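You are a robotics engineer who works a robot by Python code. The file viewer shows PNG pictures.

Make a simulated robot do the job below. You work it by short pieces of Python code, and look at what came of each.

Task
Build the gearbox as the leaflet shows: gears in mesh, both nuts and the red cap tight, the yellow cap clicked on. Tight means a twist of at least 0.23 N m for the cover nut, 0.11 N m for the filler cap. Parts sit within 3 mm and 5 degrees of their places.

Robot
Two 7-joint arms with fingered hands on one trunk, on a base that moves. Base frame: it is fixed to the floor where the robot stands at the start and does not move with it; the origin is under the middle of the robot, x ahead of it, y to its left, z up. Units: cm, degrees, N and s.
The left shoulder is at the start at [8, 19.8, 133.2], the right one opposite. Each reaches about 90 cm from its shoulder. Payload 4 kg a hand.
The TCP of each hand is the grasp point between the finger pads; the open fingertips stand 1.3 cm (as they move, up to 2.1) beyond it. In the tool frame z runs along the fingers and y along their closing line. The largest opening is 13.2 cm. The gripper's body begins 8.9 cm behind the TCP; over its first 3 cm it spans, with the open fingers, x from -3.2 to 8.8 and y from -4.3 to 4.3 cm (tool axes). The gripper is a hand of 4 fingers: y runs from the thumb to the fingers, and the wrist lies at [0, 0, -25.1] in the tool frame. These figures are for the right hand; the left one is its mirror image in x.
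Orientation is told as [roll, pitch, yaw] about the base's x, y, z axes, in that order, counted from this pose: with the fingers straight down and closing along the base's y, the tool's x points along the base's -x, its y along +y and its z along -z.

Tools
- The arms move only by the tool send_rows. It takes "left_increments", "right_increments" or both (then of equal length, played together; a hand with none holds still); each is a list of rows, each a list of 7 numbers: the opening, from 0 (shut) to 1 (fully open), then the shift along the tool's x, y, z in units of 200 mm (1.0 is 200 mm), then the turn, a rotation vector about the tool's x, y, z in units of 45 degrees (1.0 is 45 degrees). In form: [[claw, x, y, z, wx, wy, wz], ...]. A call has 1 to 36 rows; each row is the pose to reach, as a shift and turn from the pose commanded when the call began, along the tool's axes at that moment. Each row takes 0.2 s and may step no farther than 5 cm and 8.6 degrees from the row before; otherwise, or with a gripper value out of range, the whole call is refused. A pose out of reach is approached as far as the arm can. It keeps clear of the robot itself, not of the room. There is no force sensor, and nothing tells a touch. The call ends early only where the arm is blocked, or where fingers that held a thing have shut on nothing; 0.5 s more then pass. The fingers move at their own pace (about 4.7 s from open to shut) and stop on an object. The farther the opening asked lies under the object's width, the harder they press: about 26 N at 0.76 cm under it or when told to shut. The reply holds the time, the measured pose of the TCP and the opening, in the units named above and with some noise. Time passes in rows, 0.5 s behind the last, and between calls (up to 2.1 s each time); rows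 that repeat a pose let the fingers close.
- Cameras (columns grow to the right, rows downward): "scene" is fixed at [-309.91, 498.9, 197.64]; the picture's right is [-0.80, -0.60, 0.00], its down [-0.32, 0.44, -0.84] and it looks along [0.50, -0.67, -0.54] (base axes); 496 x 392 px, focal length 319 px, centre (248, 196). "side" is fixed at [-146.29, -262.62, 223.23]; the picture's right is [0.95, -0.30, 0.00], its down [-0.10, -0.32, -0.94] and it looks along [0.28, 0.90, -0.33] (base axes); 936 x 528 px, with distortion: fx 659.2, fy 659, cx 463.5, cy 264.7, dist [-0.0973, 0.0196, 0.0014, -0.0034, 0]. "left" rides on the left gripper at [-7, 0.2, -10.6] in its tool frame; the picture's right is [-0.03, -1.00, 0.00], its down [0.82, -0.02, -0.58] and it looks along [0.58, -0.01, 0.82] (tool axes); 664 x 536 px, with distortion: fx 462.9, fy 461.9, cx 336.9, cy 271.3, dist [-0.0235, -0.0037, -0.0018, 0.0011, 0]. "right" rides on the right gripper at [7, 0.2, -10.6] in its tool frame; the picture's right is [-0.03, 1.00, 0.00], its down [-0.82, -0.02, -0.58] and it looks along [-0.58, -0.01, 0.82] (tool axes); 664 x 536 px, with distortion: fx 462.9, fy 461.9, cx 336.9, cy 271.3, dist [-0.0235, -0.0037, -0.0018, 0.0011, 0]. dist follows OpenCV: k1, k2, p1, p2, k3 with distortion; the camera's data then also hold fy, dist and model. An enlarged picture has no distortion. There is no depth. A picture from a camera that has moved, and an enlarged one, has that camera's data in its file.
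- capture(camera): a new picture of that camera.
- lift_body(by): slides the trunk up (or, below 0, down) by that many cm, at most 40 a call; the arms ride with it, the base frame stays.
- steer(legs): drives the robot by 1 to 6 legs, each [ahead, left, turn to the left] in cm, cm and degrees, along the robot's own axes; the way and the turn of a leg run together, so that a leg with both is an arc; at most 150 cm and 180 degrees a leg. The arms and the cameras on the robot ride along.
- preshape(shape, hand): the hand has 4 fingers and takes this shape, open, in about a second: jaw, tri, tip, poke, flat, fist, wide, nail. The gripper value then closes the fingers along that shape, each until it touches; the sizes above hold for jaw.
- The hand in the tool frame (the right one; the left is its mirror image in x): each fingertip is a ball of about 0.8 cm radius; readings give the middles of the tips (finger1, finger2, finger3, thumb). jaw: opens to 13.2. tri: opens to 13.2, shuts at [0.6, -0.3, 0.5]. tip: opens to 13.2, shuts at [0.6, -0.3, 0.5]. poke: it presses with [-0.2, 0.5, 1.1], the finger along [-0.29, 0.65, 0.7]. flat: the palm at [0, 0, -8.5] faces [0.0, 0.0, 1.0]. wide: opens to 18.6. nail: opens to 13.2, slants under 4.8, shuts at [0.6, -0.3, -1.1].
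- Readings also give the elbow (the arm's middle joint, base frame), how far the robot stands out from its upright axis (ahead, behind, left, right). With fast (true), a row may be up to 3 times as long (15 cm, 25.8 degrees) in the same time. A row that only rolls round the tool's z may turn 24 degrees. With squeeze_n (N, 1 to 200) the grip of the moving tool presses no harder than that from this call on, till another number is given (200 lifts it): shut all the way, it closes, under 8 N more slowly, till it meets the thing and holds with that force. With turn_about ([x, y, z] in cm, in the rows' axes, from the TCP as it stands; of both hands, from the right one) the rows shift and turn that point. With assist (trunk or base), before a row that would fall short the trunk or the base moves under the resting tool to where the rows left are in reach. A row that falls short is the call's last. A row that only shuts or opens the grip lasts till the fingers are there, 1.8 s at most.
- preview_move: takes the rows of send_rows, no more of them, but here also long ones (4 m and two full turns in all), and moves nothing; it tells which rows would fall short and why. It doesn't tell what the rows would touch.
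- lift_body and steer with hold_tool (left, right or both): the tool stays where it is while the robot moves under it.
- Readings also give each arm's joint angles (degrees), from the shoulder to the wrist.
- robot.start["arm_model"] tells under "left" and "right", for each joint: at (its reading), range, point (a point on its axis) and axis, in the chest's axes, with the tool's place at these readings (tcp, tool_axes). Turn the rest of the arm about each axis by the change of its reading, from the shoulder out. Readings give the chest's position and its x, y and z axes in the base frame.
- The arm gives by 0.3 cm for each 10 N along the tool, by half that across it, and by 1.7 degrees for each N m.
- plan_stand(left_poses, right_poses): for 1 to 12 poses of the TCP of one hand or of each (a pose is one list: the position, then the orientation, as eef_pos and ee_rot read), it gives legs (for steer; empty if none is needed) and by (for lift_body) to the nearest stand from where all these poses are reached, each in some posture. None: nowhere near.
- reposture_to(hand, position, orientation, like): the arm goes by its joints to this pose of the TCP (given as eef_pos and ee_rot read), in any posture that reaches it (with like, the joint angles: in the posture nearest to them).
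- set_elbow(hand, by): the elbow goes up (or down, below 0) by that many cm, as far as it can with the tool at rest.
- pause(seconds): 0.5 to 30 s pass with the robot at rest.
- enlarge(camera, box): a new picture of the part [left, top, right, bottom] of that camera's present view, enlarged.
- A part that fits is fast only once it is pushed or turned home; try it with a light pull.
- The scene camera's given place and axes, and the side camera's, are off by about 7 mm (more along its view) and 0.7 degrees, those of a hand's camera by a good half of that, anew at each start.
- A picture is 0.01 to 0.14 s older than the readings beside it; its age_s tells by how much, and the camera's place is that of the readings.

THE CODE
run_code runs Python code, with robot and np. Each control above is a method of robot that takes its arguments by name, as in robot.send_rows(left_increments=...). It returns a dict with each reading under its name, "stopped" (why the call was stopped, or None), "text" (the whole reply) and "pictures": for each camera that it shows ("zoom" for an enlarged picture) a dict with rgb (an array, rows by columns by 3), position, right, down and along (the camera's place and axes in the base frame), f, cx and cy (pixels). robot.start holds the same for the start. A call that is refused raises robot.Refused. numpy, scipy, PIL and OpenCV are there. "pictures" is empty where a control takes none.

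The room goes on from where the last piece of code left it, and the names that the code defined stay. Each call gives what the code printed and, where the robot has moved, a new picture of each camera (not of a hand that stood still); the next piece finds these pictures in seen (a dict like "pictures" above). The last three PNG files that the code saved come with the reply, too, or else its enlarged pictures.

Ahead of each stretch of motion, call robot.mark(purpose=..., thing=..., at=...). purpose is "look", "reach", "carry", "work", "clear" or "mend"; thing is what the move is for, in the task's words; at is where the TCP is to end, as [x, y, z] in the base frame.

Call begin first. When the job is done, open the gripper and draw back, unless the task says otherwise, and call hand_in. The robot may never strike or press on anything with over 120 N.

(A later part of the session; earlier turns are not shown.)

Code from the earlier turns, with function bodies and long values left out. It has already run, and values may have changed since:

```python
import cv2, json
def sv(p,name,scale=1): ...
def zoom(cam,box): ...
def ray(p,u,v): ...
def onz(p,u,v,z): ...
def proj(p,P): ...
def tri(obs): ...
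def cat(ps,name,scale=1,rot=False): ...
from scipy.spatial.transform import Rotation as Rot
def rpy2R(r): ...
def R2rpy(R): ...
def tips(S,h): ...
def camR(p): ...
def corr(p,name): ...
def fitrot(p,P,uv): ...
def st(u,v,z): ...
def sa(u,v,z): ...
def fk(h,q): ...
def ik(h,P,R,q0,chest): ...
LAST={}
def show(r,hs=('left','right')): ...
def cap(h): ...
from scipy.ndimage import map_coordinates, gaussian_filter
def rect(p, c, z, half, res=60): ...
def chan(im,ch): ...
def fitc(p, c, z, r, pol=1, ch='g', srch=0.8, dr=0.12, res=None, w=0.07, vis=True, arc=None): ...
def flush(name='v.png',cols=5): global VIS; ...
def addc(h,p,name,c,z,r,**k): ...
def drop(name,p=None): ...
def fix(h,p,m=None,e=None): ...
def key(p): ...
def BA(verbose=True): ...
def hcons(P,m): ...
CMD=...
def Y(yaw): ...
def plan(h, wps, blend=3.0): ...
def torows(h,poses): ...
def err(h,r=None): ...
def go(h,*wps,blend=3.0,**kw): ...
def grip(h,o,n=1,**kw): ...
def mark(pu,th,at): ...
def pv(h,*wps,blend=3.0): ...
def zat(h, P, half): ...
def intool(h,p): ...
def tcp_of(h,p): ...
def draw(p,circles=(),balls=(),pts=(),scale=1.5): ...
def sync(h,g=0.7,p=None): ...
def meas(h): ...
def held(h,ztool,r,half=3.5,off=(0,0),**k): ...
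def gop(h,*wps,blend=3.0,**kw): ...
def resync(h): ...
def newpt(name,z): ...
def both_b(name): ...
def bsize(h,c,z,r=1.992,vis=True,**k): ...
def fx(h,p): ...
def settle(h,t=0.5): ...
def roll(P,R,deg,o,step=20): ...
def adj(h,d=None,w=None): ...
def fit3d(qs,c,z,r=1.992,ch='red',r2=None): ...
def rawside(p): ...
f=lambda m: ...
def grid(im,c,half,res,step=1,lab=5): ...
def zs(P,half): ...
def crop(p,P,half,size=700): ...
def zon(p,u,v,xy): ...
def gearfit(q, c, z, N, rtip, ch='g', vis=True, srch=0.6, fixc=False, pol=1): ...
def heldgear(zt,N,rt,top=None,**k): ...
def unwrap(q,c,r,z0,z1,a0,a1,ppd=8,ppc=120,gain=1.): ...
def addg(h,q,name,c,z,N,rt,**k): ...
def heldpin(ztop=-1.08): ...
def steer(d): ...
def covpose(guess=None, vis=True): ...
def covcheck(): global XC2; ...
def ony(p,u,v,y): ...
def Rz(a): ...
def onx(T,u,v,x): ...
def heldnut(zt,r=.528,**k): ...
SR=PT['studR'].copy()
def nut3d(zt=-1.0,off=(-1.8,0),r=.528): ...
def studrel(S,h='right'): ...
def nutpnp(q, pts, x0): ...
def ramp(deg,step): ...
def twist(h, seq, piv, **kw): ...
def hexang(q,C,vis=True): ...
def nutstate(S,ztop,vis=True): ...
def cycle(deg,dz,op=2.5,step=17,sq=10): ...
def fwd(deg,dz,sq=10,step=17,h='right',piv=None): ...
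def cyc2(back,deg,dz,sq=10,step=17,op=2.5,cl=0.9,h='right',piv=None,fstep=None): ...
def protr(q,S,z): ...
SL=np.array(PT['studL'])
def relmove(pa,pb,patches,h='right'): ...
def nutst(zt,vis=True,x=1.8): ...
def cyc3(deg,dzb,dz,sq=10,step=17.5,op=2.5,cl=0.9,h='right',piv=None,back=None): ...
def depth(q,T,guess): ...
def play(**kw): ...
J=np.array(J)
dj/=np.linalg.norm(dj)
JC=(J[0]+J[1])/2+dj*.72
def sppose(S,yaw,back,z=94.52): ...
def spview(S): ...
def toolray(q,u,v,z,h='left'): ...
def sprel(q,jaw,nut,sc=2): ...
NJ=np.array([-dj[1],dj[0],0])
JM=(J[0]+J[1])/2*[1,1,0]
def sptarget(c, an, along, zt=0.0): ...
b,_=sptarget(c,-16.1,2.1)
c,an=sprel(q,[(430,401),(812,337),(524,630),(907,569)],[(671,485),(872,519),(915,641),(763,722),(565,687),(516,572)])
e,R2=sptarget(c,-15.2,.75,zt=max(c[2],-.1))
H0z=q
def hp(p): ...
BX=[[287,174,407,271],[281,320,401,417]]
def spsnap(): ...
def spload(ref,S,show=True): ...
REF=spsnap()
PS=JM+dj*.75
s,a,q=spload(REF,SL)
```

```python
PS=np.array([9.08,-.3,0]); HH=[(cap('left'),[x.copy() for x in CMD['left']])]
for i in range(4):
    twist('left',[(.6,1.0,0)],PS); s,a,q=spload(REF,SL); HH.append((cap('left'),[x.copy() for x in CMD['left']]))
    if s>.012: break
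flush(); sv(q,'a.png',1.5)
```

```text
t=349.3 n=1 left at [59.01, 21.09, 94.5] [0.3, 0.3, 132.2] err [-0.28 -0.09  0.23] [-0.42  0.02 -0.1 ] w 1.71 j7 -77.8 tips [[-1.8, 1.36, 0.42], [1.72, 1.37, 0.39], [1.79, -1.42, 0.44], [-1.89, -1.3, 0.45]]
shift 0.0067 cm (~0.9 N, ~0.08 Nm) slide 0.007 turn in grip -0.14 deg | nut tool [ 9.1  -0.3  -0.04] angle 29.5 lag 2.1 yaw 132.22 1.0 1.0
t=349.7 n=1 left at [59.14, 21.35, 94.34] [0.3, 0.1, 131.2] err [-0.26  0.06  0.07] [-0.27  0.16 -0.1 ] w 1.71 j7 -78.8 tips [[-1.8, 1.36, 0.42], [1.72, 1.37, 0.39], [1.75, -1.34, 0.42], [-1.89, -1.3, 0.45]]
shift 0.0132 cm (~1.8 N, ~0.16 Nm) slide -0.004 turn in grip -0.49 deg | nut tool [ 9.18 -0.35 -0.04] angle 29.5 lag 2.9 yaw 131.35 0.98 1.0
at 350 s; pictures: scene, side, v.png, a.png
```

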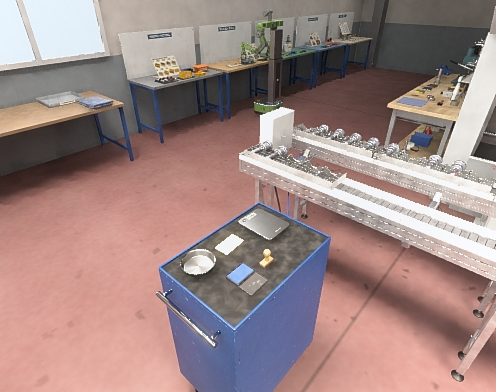

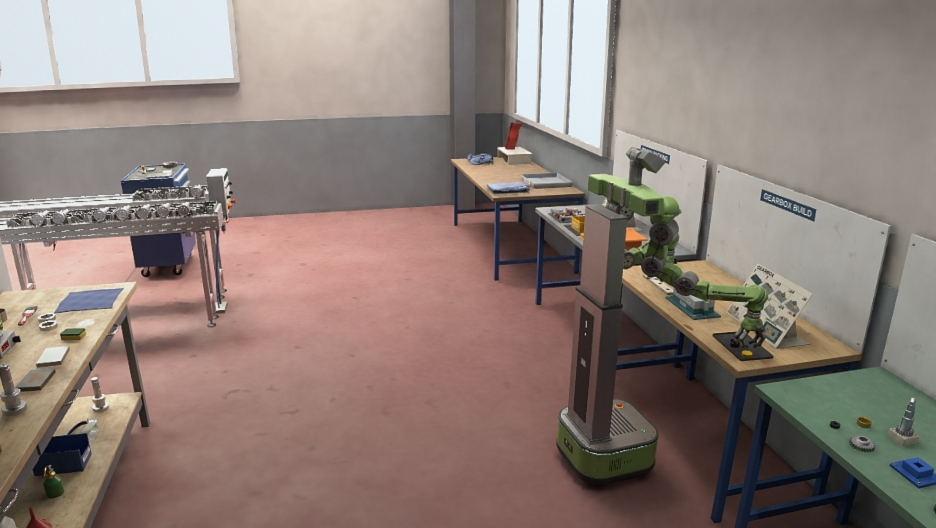

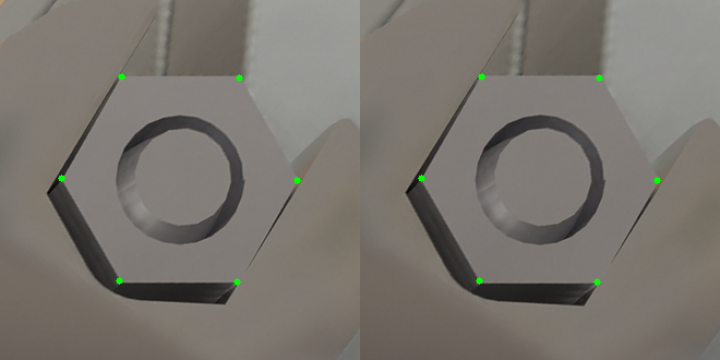

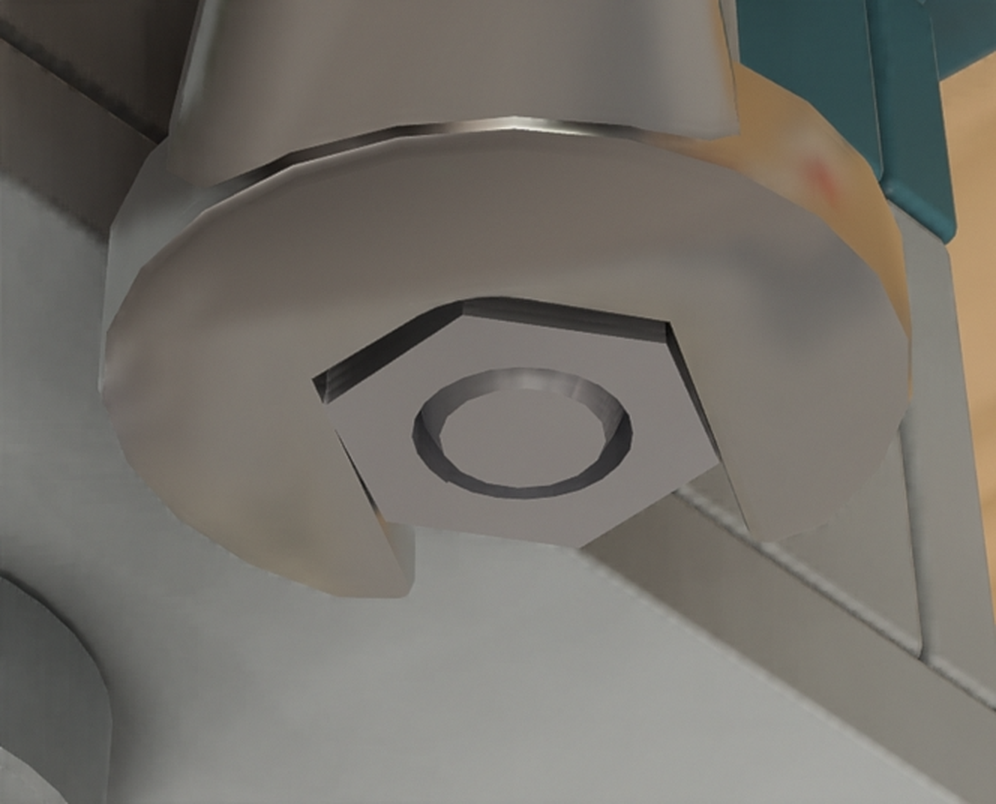

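```python
def nutang(q,ztool=-.04):
    # angle of the nut from its two free far edges and two near edges only
    P_,R_=tcp_of('left',q); c=P_+R_@(JC+[0,0,ztool]); C,rr,ql=fitc(q,c,c[2],.528,pol=0,srch=.4,dr=.03,vis=False)
    res=200; im=rect(q,C,C[2],1.3,res); n=im.shape[0]; g=gaussian_filter(im.astype(float),(1.5,1.5,0)); gy,gx=np.gradient(g,axis=(0,1)); y0=R2rpy(R_)[2]+195.2+4; out=[]
    for e in (-30,30,150,210):
        best=[]; s=np.linspace(-.4,.4,60)
        for a in np.arange(-6,8,.2):
            A=np.radians(y0+e+a); k=np.arange(.82,.885,.002)[:,None]; X=k*np.cos(A)-s*np.sin(A); Yy=k*np.sin(A)+s*np.cos(A); U=(n-1)/2-Yy*res; V=(n-1)/2-X*res
            v=np.sqrt(sum((map_coordinates(gx[...,c],[V,U],order=1)*np.sin(A)+map_coordinates(gy[...,c],[V,U],order=1)*np.cos(A))**2 for c in range(3))); best.append((v.mean(1).max(),(y0+a)%60))
        out.append(round(max(best)[1],1))
    print('nut edges',out,np.median(out))
nutang(H0z); nutang(q); spload(REF,SL,False)
twist('left',[(.6,1.0,0)],PS); s,a,q=spload(REF,SL); nutang(q); HH.append((cap('left'),[x.copy() for x in CMD['left']]))
flush(); sv(q,'a.png',1.5)
```

```text
nut edges [np.float64(30.4), np.float64(30.6), np.float64(30.8), np.float64(30.6)] 30.6
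nut edges [np.float64(29.6), np.float64(29.8), np.float64(30.0), np.float64(30.0)] 29.9
shift 0.0131 cm (~1.8 N, ~0.16 Nm) slide -0.004 turn in grip -0.49 deg | nut tool [ 9.18 -0.35 -0.04] angle 29.5 lag 2.9 yaw 131.35 0.98 1.0
t=350.2 n=1 left at [59.26, 21.25, 94.26] [0.2, 0.1, 130.4] err [-0.26 -0.15 -0.01] [-0.21  0.09  0.1 ] w 1.71 j7 -79.6 tips [[-1.8, 1.36, 0.42], [1.72, 1.37, 0.39], [1.75, -1.34, 0.42], [-1.89, -1.3, 0.45]]
shift 0.0150 cm (~2.0 N, ~0.18 Nm) slide -0.007 turn in grip -0.51 deg | nut tool [ 9.14 -0.35 -0.04] angle 28.5 lag 3.0 yaw 130.31 0.98 1.0
nut edges [np.float64(28.7), np.float64(28.9), np.float64(29.1), np.float64(29.1)] 29.0
at 350 s; pictures: scene, side, v.png, a.png
```

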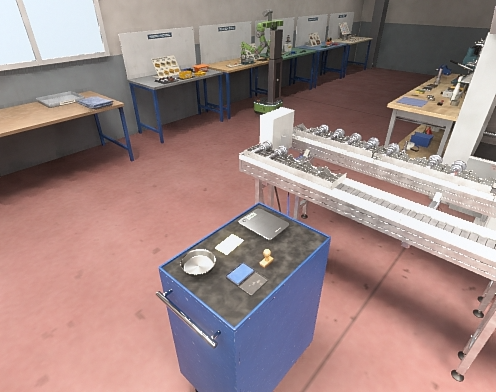

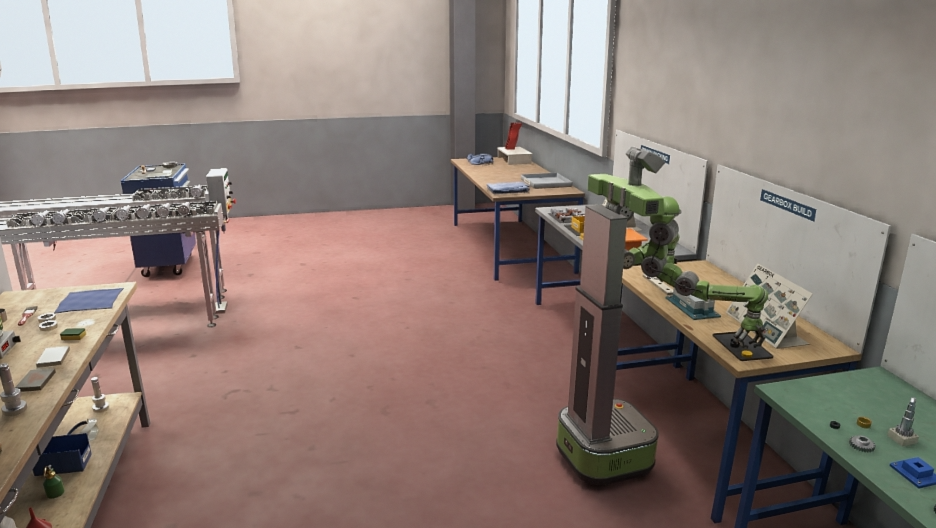

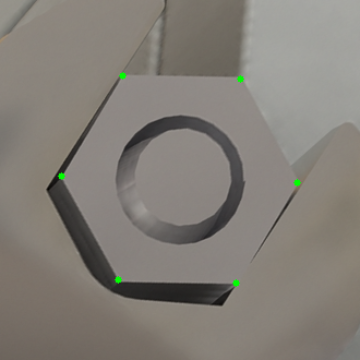

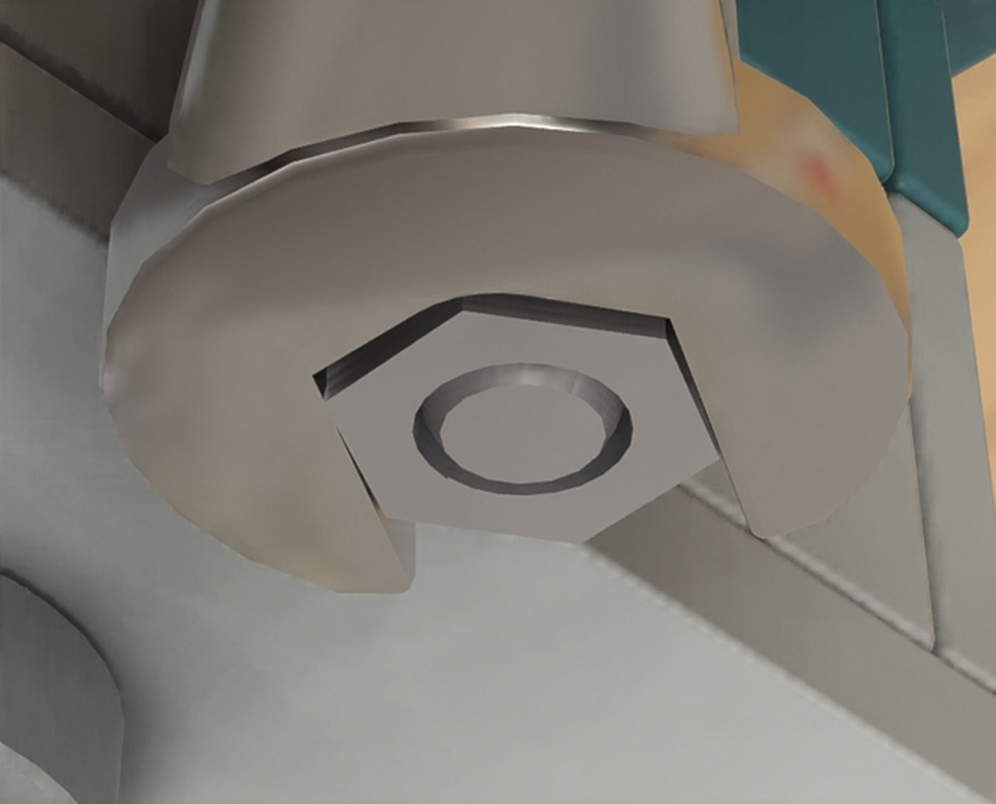

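```python
for i in range(6):
    twist('left',[(.6,2.0,0)],PS); s,a,q=spload(REF,SL,False); nutang(q)
    if s>.026: break
sv(q,'a.png',1.5)
```

```text
t=350.7 n=1 left at [59.56, 21.61, 94.34] [0.5, 0.0, 128.4] err [-0.2   0.    0.07] [-0.31  0.39  0.1 ] w 1.71 j7 -81.6 tips [[-1.8, 1.36, 0.42], [1.72, 1.37, 0.39], [1.75, -1.34, 0.42], [-1.89, -1.3, 0.45]]
shift 0.0174 cm (~2.4 N, ~0.21 Nm) slide -0.010 turn in grip -0.49 deg | nut tool [ 9.18 -0.35 -0.04] angle 26.5 lag 3.0 yaw 128.33 0.97 1.0
nut edges [np.float64(26.7), np.float64(26.9), np.float64(27.1), np.float64(26.9)] 26.9
t=351.2 n=1 left at [59.69, 21.69, 94.39] [0.4, -0.1, 126.4] err [-0.31 -0.12  0.12] [-0.16  0.38  0.1 ] w 1.7 j7 -83.4 tips [[-1.8, 1.36, 0.42], [1.72, 1.37, 0.39], [1.83, -1.45, 0.4], [-1.89, -1.3, 0.45]]
shift 0.0177 cm (~2.4 N, ~0.22 Nm) slide -0.011 turn in grip -0.80 deg | nut tool [ 9.19 -0.4  -0.04] angle 25.0 lag 3.3 yaw 126.48 0.95 1.0
nut edges [np.float64(25.1), np.float64(25.5), np.float64(25.5), np.float64(25.5)] 25.5
t=351.8 n=1 left at [59.95, 21.97, 94.35] [0.5, -0.2, 124.6] err [-0.3  -0.03  0.08] [-0.12  0.53  0.3 ] w 1.7 j7 -85.3 tips [[-1.8, 1.36, 0.42], [1.72, 1.37, 0.39], [1.86, -1.34, 0.39], [-1.81, -1.34, 0.38]]
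shift 0.0214 cm (~2.9 N, ~0.26 Nm) slide 0.005 turn in grip -0.31 deg | nut tool [ 9.22 -0.32 -0.04] angle 23.0 lag 3.2 yaw 124.56 0.98 1.0
nut edges [np.float64(23.0), np.float64(23.2), np.float64(23.2), np.float64(23.2)] 23.2
t=352.6 n=1 left at [60.22, 22.2, 94.24] [0.2, 0.0, 122.4] err [-0.29  0.02 -0.03] [-0.11  0.17  0.1 ] w 1.7 j7 -88.0 tips [[-1.8, 1.36, 0.42], [1.72, 1.37, 0.39], [1.86, -1.34, 0.39], [-1.81, -1.34, 0.38]]
shift 0.0240 cm (~3.3 N, ~0.29 Nm) slide 0.015 turn in grip -0.36 deg | nut tool [ 9.22 -0.32 -0.04] angle 20.5 lag 2.9 yaw 122.43 0.98 1.0
nut edges [np.float64(20.4), np.float64(20.6), np.float64(20.8), np.float64(20.6)] 20.6
t=353.0 n=1 left at [60.46, 22.41, 94.55] [0.3, -0.1, 120.6] err [-0.32  0.05  0.28] [-0.07  0.31  0.3 ] w 1.7 j7 -89.6 tips [[-1.8, 1.36, 0.42], [1.72, 1.37, 0.39], [1.86, -1.34, 0.39], [-1.81, -1.34, 0.38]]
shift 0.0220 cm (~3.0 N, ~0.27 Nm) slide 0.016 turn in grip -0.52 deg | nut tool [ 9.15 -0.35 -0.04] angle 19.5 lag 3.8 yaw 120.50 0.98 1.0
nut edges [np.float64(18.5), np.float64(19.5), np.float64(19.3), np.float64(19.3)] 19.3
t=353.7 n=1 left at [60.76, 22.49, 94.38] [0.4, 0.1, 118.6] err [-0.29 -0.03  0.11] [-0.28  0.3   0.3 ] w 1.7 j7 -91.9 tips [[-1.8, 1.36, 0.42], [1.72, 1.37, 0.39], [1.86, -1.34, 0.39], [-1.81, -1.34, 0.38]]
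shift 0.0249 cm (~3.4 N, ~0.31 Nm) slide 0.021 turn in grip -0.68 deg | nut tool [ 9.12 -0.37 -0.04] angle 17.5 lag 3.7 yaw 118.56 0.97 0.99
nut edges [np.float64(17.0), np.float64(17.8), np.float64(17.6), np.float64(17.6)] 17.6
at 354 s; pictures: scene, left, side, a.png
```

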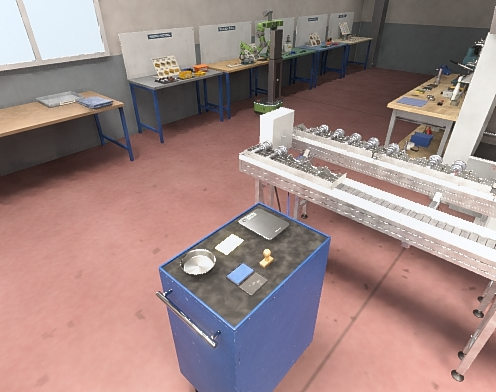

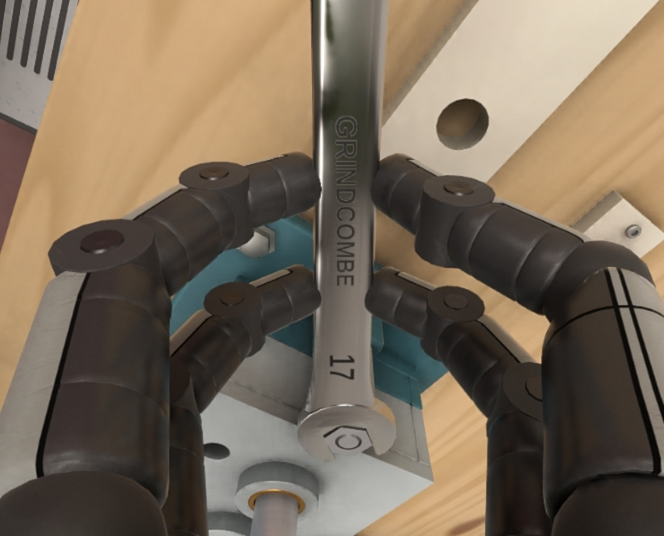

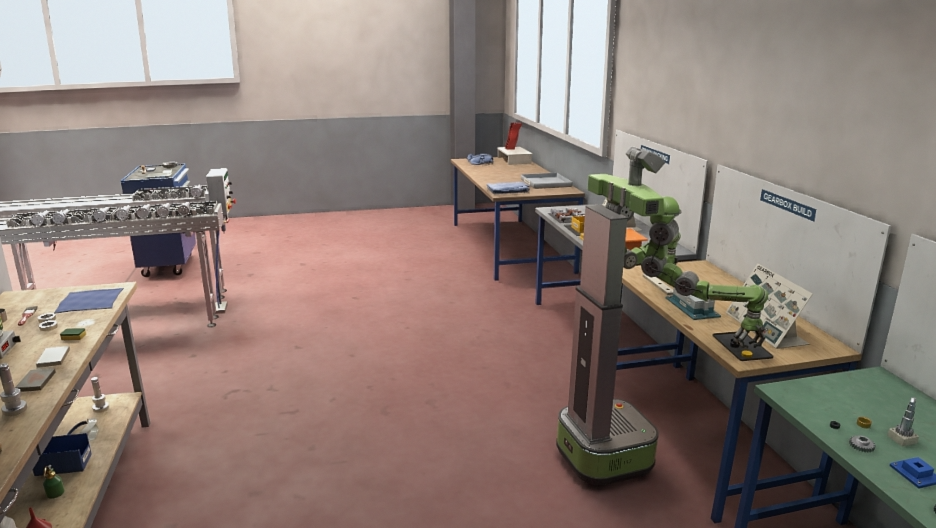

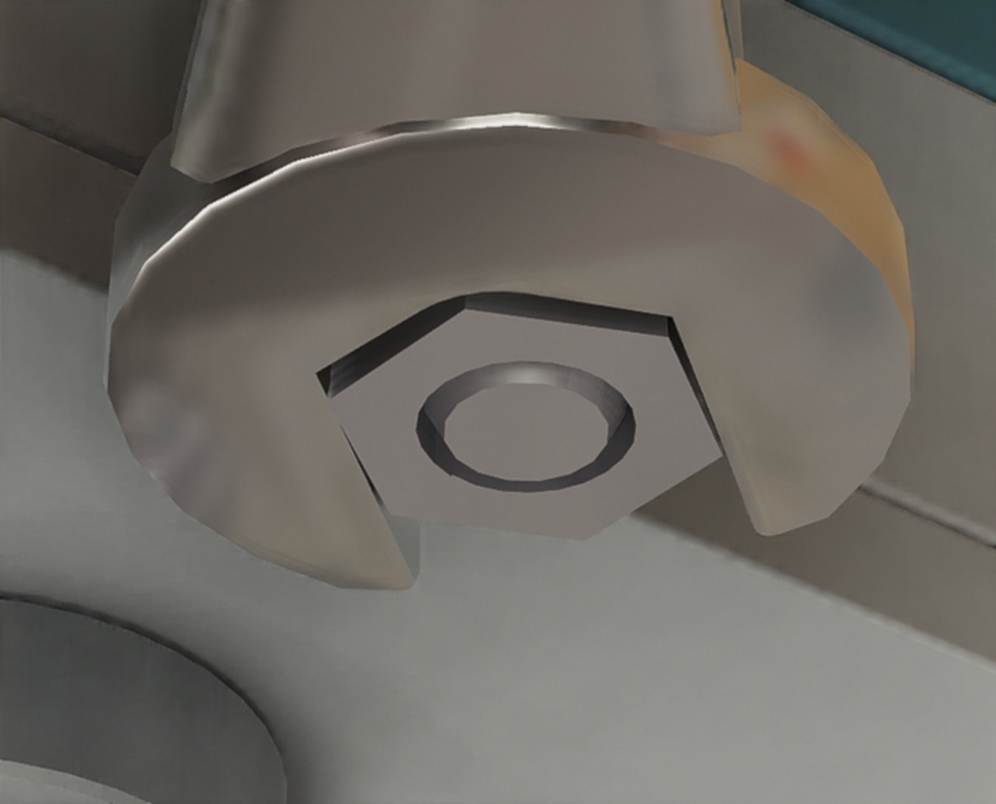

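```python
for i in range(3):
    twist('left',[(.6,2.5,0)],PS); s,a,q=spload(REF,SL,False); nutang(q); meas('left')
    if s>.031: break
sv(q,'a.png',1.5)
```

```text
t=354.2 n=1 left at [60.99, 22.62, 94.4] [0.4, 0.0, 116.1] err [-0.41 -0.09  0.13] [-0.18  0.36  0.3 ] w 1.64 j7 -94.1 tips [[-1.8, 1.36, 0.42], [1.72, 1.37, 0.39], [1.86, -1.34, 0.39], [-1.81, -1.34, 0.38]]
shift 0.0299 cm (~4.1 N, ~0.37 Nm) slide 0.010 turn in grip -0.88 deg | nut tool [ 9.17 -0.4  -0.04] angle 16.0 lag 4.7 yaw 116.07 0.96 0.99
nut edges [np.float64(14.9), np.float64(15.5), np.float64(15.5), np.float64(15.3)] 15.4
dev [-0.38  0.03  0.09] [-0.17  0.43  0.29]
t=355.1 n=1 left at [61.32, 22.85, 94.34] [0.6, -0.1, 113.4] err [-0.43 -0.04  0.07] [-0.15  0.59  0.1 ] w 1.64 j7 -96.8 tips [[-1.8, 1.36, 0.42], [1.72, 1.37, 0.39], [1.86, -1.34, 0.39], [-1.81, -1.34, 0.38]]
shift 0.0310 cm (~4.2 N, ~0.38 Nm) slide 0.016 turn in grip -0.89 deg | nut tool [ 9.16 -0.4  -0.04] angle 12.5 lag 3.8 yaw 113.47 0.95 0.99
nut edges [np.float64(12.3), np.float64(13.1), np.float64(13.3), np.float64(12.9)] 13.0
dev [-0.36  0.04  0.12] [-0.2   0.53  0.13]
t=356.0 n=1 left at [61.78, 23.05, 94.26] [0.3, 0.1, 110.9] err [-0.33 -0.   -0.01] [-0.2   0.24  0.1 ] w 1.64 j7 -101.1 tips [[-1.8, 1.36, 0.42], [1.72, 1.37, 0.39], [1.86, -1.34, 0.39], [-1.81, -1.34, 0.38]]
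shift 0.0375 cm (~5.1 N, ~0.46 Nm) slide 0.009 turn in grip -1.03 deg | nut tool [ 9.21 -0.42 -0.04] angle 10.0 lag 4.0 yaw 110.79 0.92 0.99
nut edges [np.float64(9.6), np.float64(10.6), np.float64(10.4), np.float64(10.2)] 10.3
dev [-0.29  0.08 -0.04] [-0.2   0.23  0.05]
at 356 s; pictures: scene, left, side, a.png
```

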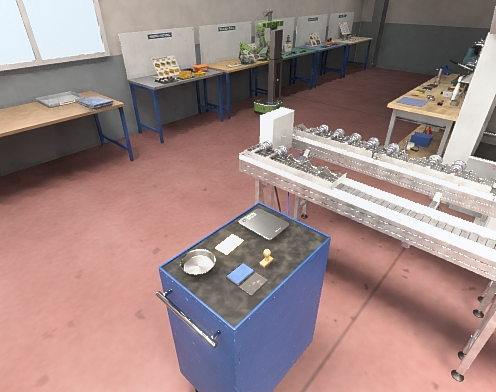

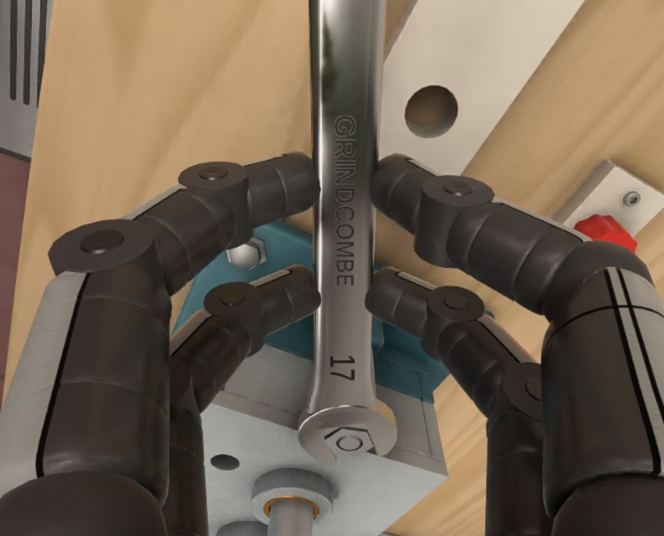

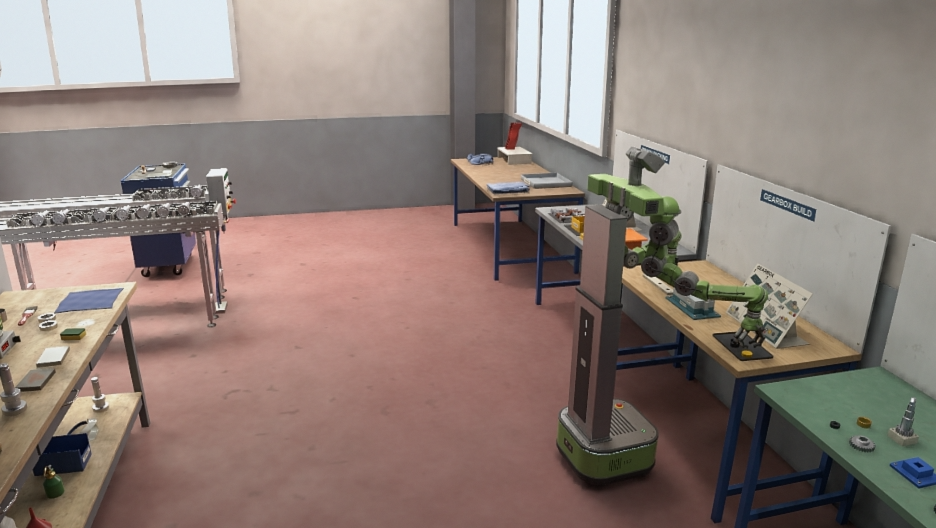

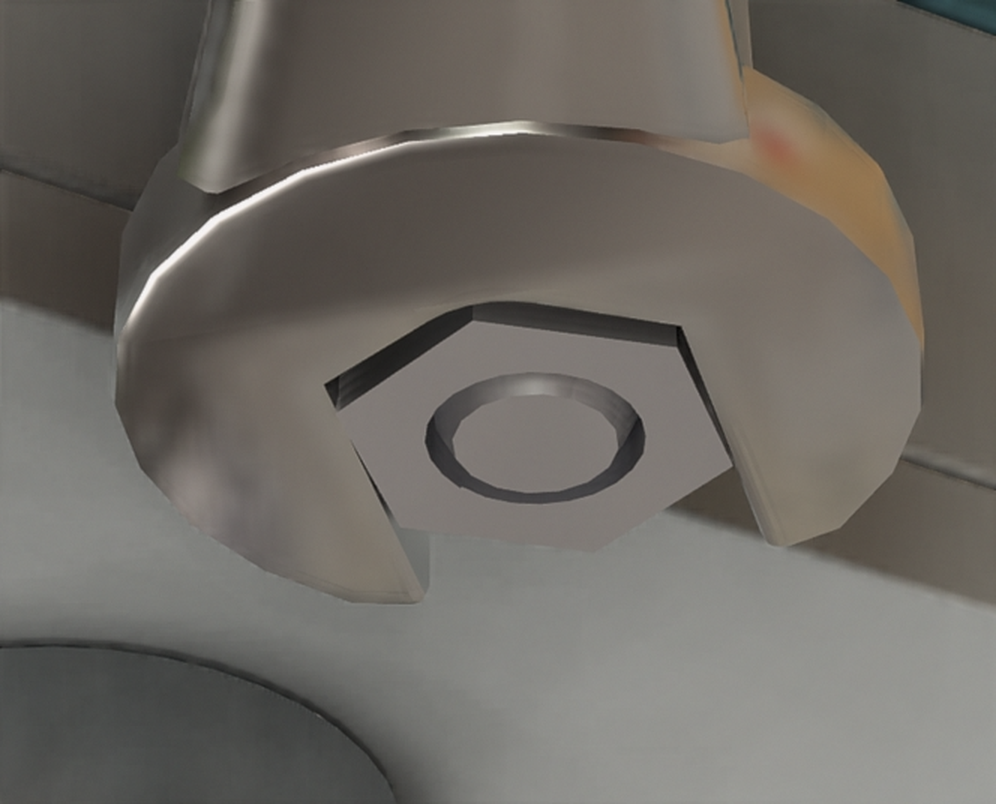

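```python
LD=spsnap(); K0=cap('left')
twist('left',[(.6,-2,0),(.6,-4,0)],PS); s,a,q=spload(REF,SL,False); nutang(q); spload(LD,SL,False); meas('left'); sv(q,'a.png',1.5)
```

```text
t=356.8 n=2 left at [61.36, 22.88, 94.47] [0.4, -0.1, 114.4] err [-0.18  0.09  0.2 ] [-0.08  0.41 -0.4 ] w 1.64 j7 -97.3 tips [[-1.8, 1.36, 0.42], [1.72, 1.37, 0.39], [1.86, -1.34, 0.39], [-1.81, -1.34, 0.38]]
shift 0.0019 cm (~0.3 N, ~0.02 Nm) slide 0.012 turn in grip -0.00 deg | nut tool [ 9.1  -0.28 -0.04] angle 11.0 lag 1.3 yaw 114.53 0.99 1.0
nut edges [np.float64(10.3), np.float64(11.1), np.float64(10.9), np.float64(10.9)] 10.9
shift -0.0359 cm (~-4.9 N, ~0.44 Nm) slide 0.002 turn in grip 1.04 deg | nut tool [ 9.1  -0.28 -0.04] angle 11.0 lag 1.3 yaw 114.53 0.94 0.99
dev [-0.21  0.08  0.13] [-0.1   0.4  -0.34]
at 357 s; pictures: scene, left, side, a.png
```

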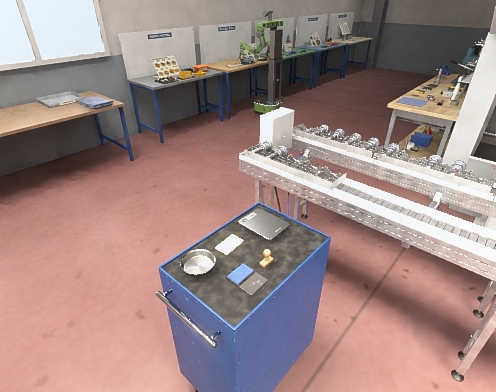

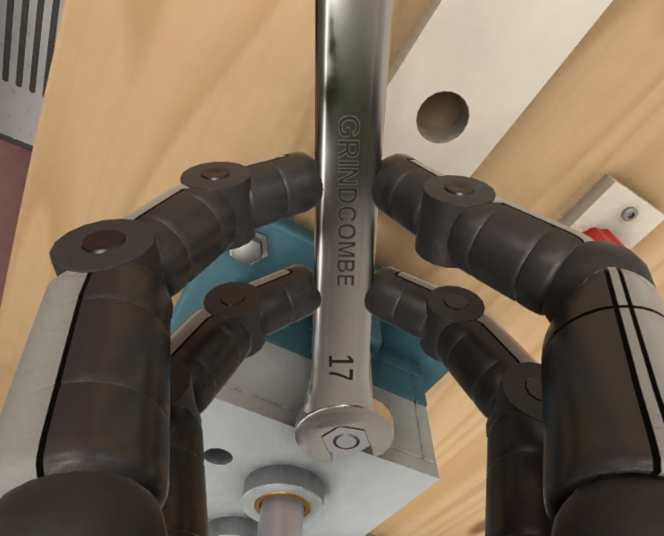

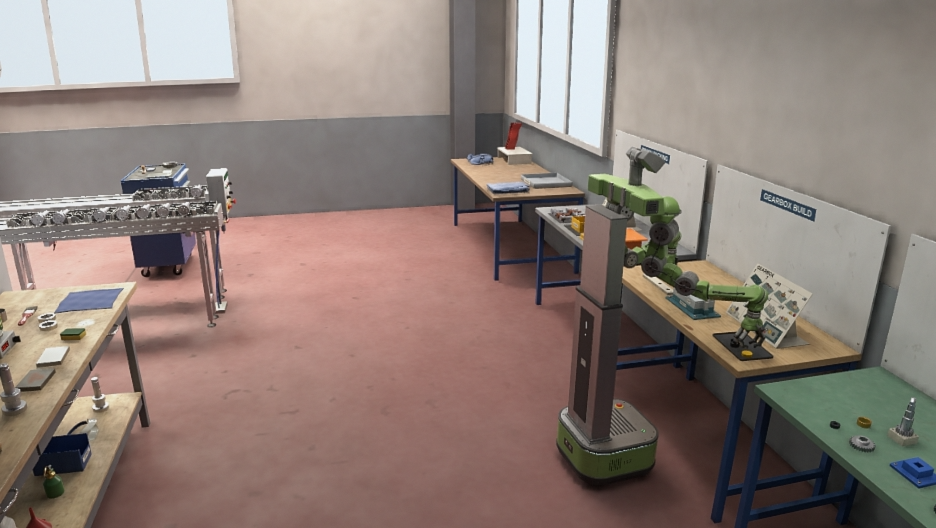

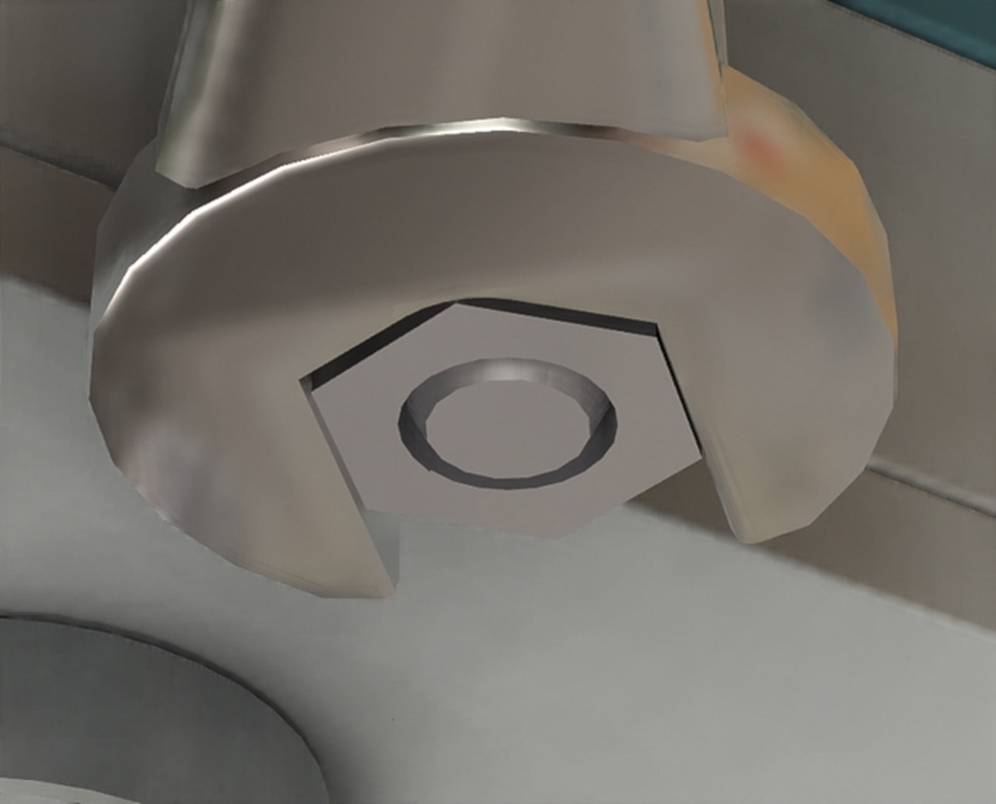

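```python
P,R=CMD['left']; yw=182.7
mark('carry','spanner',sppose(SR,yw,0))
wp=[(P-R@dj*3.2,None,.6,1.0),(sppose([59.5,12,0],132,0,97.7),132,.6,3.5),(sppose([57.8,-4,0],170,0,97.7),170,.6,4),(sppose(SR,yw,5.8,95.0),yw,.6,3),(sppose(SR,yw,2.2,94.4),yw,.6,1.4)]
gop('left',*wp); meas('left'); print(LAST['left_elbow'],LAST['right_elbow'])
q=spview(SR); sv(q,'a.png',2)
```

```text
t=360.8 n=19 left at [51.84, -10.68, 94.74] [0.2, -0.4, -177.5] err [-0.45  0.07  0.34] [-0.22  0.39 -0.2 ] w 1.64 q [-48.6, -21.9, 79.5, 47.4, 49.2, -132.6, 9.8]
dev [-0.39  0.21  0.31] [-0.22  0.48 -0.15]
[31.57, 12.64, 115.5] [33.86, -29.45, 114.31]
at 361 s; pictures: scene, left, side, a.png
```

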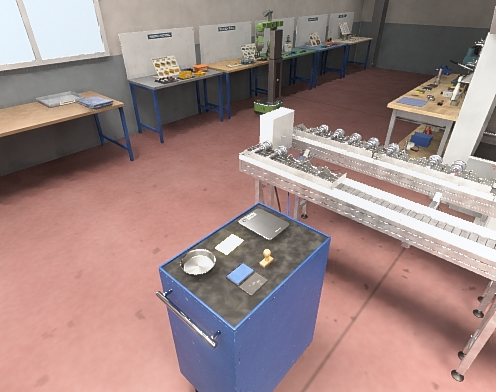

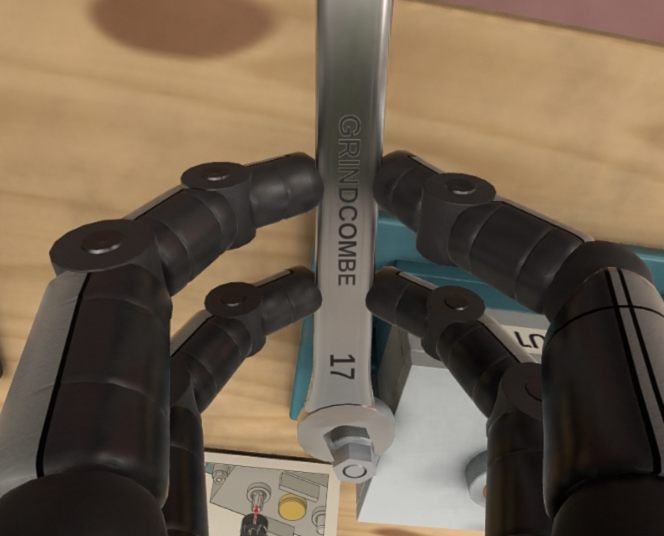

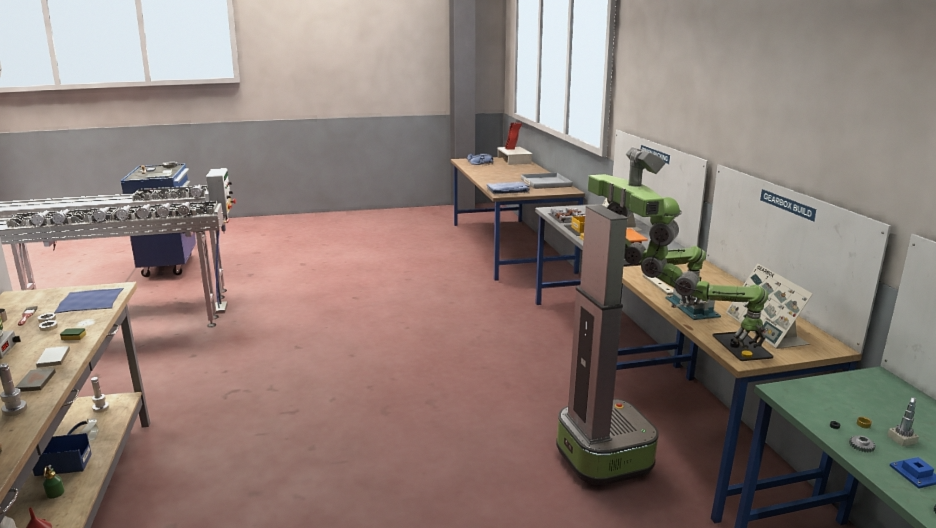

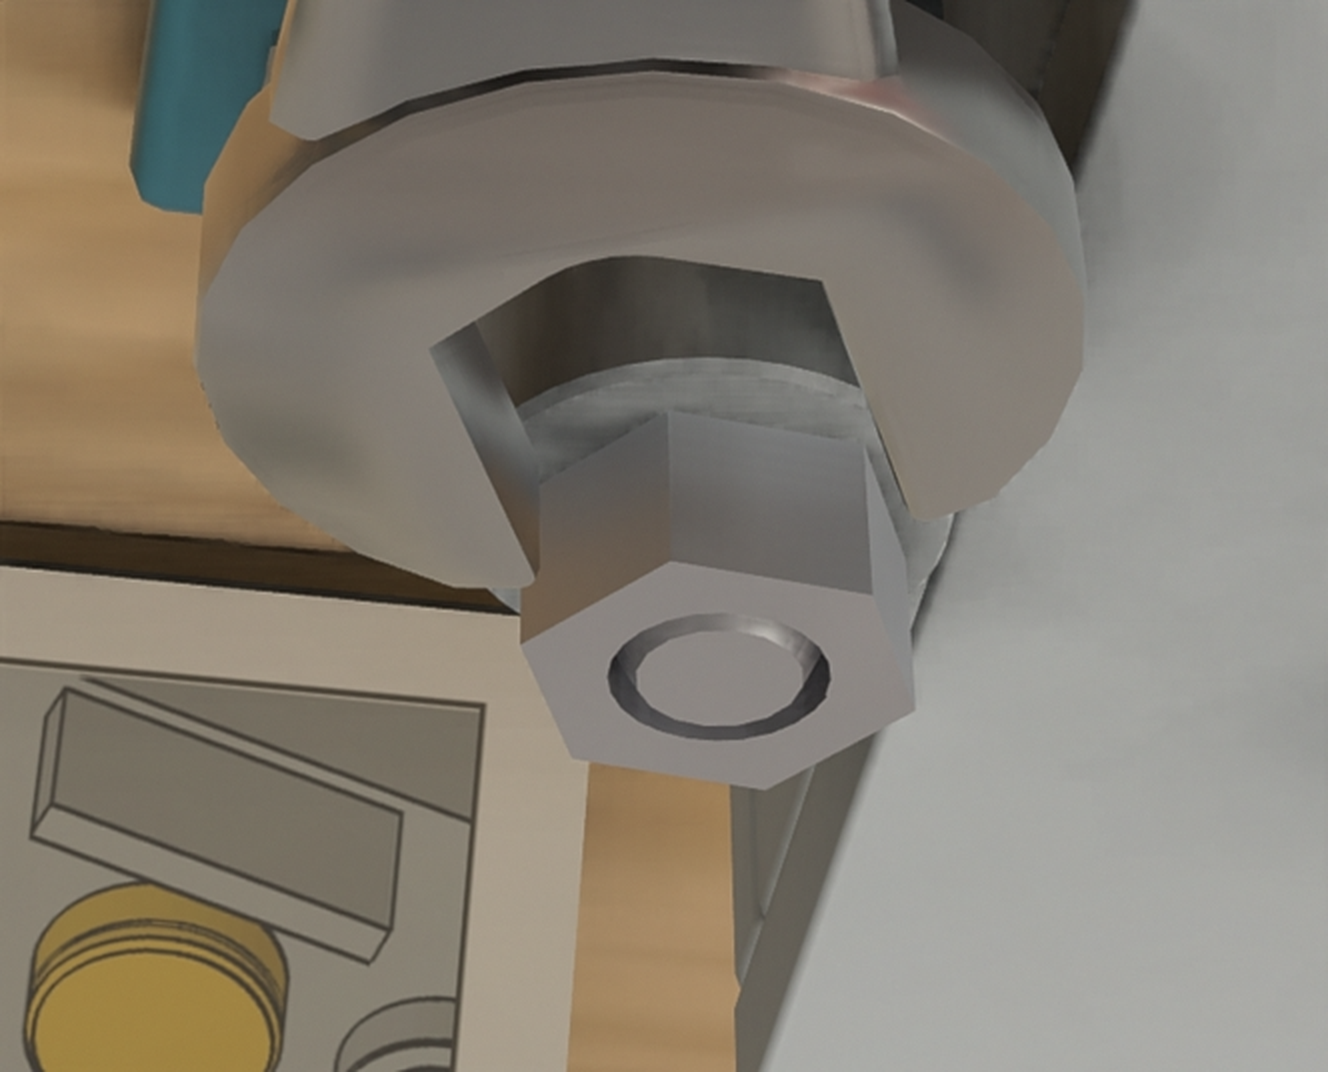

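```python
REF=spsnap()
c,an=sprel(q,[(430,349),(822,281),(526,586),(921,519)],[(671,561),(872,595),(915,708),(764,790),(572,757),(521,642)])
assert abs(an+15.2)<2.5 and -.1<c[2]<.5
a,R2=sptarget(c,an,2.8,-.03); b,_=sptarget(c,an,2.25,-.03); e,_=sptarget(c,an,.72,-.03)
mark('work','first nut',e)
gop('left',(a,R2,.6,.45),(b,R2,.6,.3),blend=1); meas('left')
q=spview(SR); sv(q,'a.png',2)
```

```text
jaw [[ 0.01 -0.06 -0.  ]
 [ 0.   -0.05  0.01]
 [-0.01 -0.06 -0.02]
 [-0.02 -0.08 -0.01]]
r [0.97 0.97 0.98 0.99 0.97 0.98] 0.9756612625115196 by z [11.35 -0.72  0.03]
nut tool [11.46 -0.73  0.1 ] angle -15.4 along 3.22 across 0.294
t=361.9 n=4 left at [52.51, -10.71, 94.64] [0.2, -0.5, -177.6] err [-0.81  0.01  0.37] [-0.22  0.49 -0.5 ] w 1.64 q [-47.7, -19.8, 78.1, 46.3, 49.0, -132.1, 8.5]
dev [-0.68 -0.01  0.33] [-0.27  0.48 -0.55]
at 362 s; pictures: scene, left, side, a.png
```

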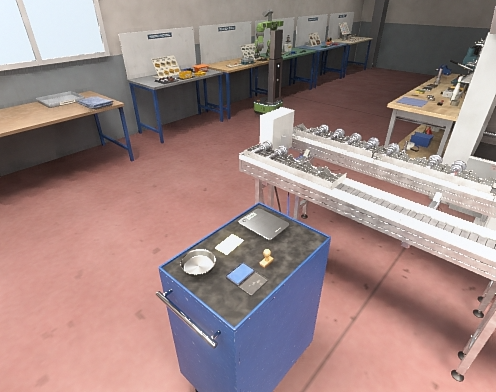

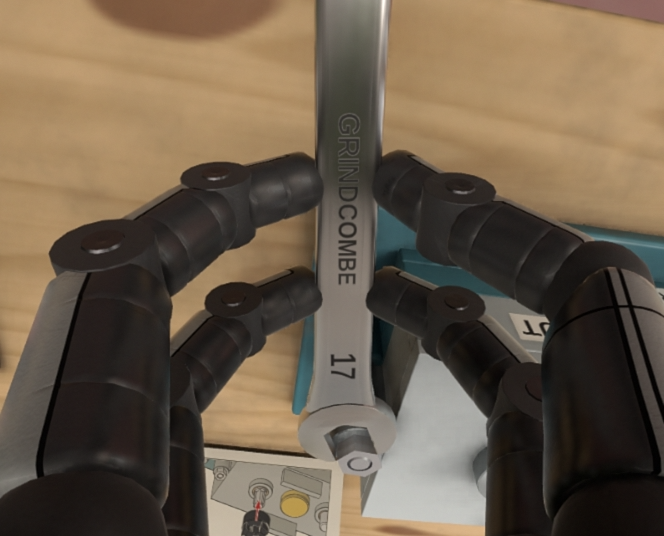

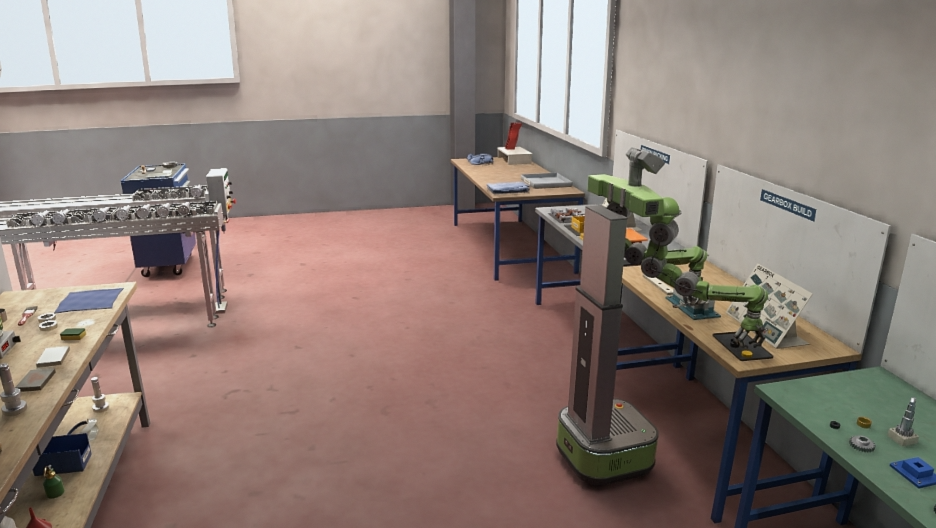

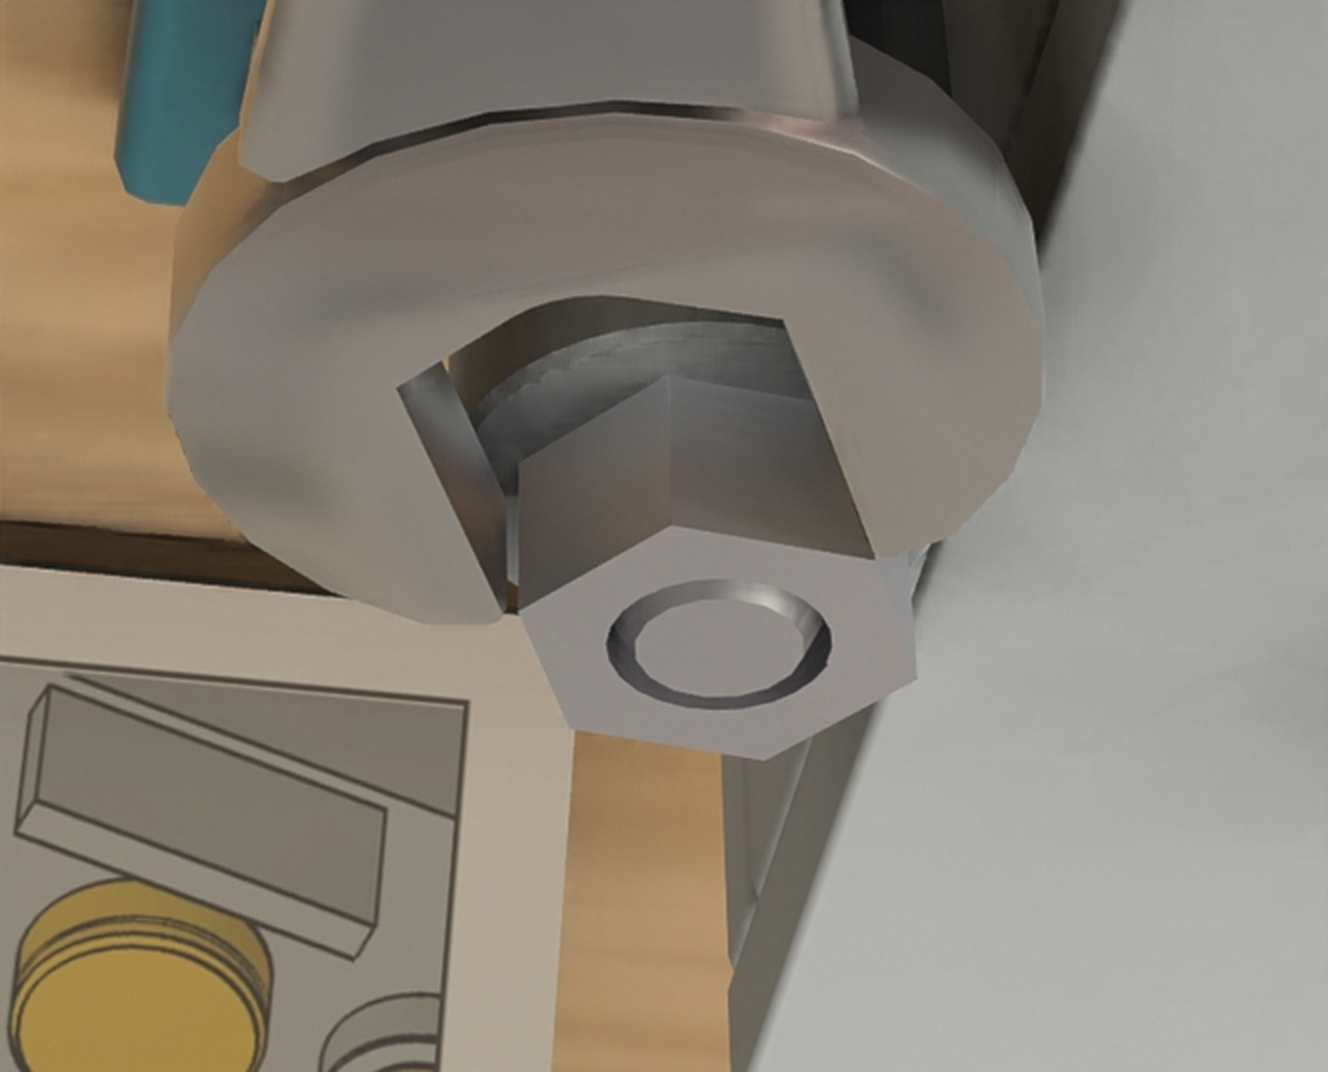

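```python
c,an=sprel(q,[(398,388),(783,320),(495,622),(882,557)],[(672,525),(874,560),(917,678),(765,760),(570,727),(519,611)])
P,R=CMD['left']; a=P+R@(-dj*.36+NJ*-.09)
gop('left',(a,None,.6,.25),blend=1); meas('left')
q=spview(SR); sv(q,'a.png',2)
```

```text
jaw [[ 0.01 -0.1  -0.  ]
 [-0.   -0.08  0.01]
 [-0.01 -0.11 -0.02]
 [-0.   -0.13 -0.01]]
r [0.98 0.97 0.98 0.99 0.97 0.98] 0.9764408094210894 by z [10.6  -0.9  -0.08]
nut tool [10.7  -0.9  -0.03] angle -15.7 along 2.53 across -0.040
t=362.5 n=2 left at [52.65, -10.59, 94.61] [0.2, -0.4, -177.7] err [-0.3   0.16  0.34] [-0.22  0.39 -0.6 ] w 1.64 q [-47.9, -20.5, 78.4, 46.8, 48.8, -132.1, 8.5]
dev [-0.35  0.19  0.26] [-0.23  0.35 -0.6 ]
at 362 s; pictures: scene, side, a.png
```

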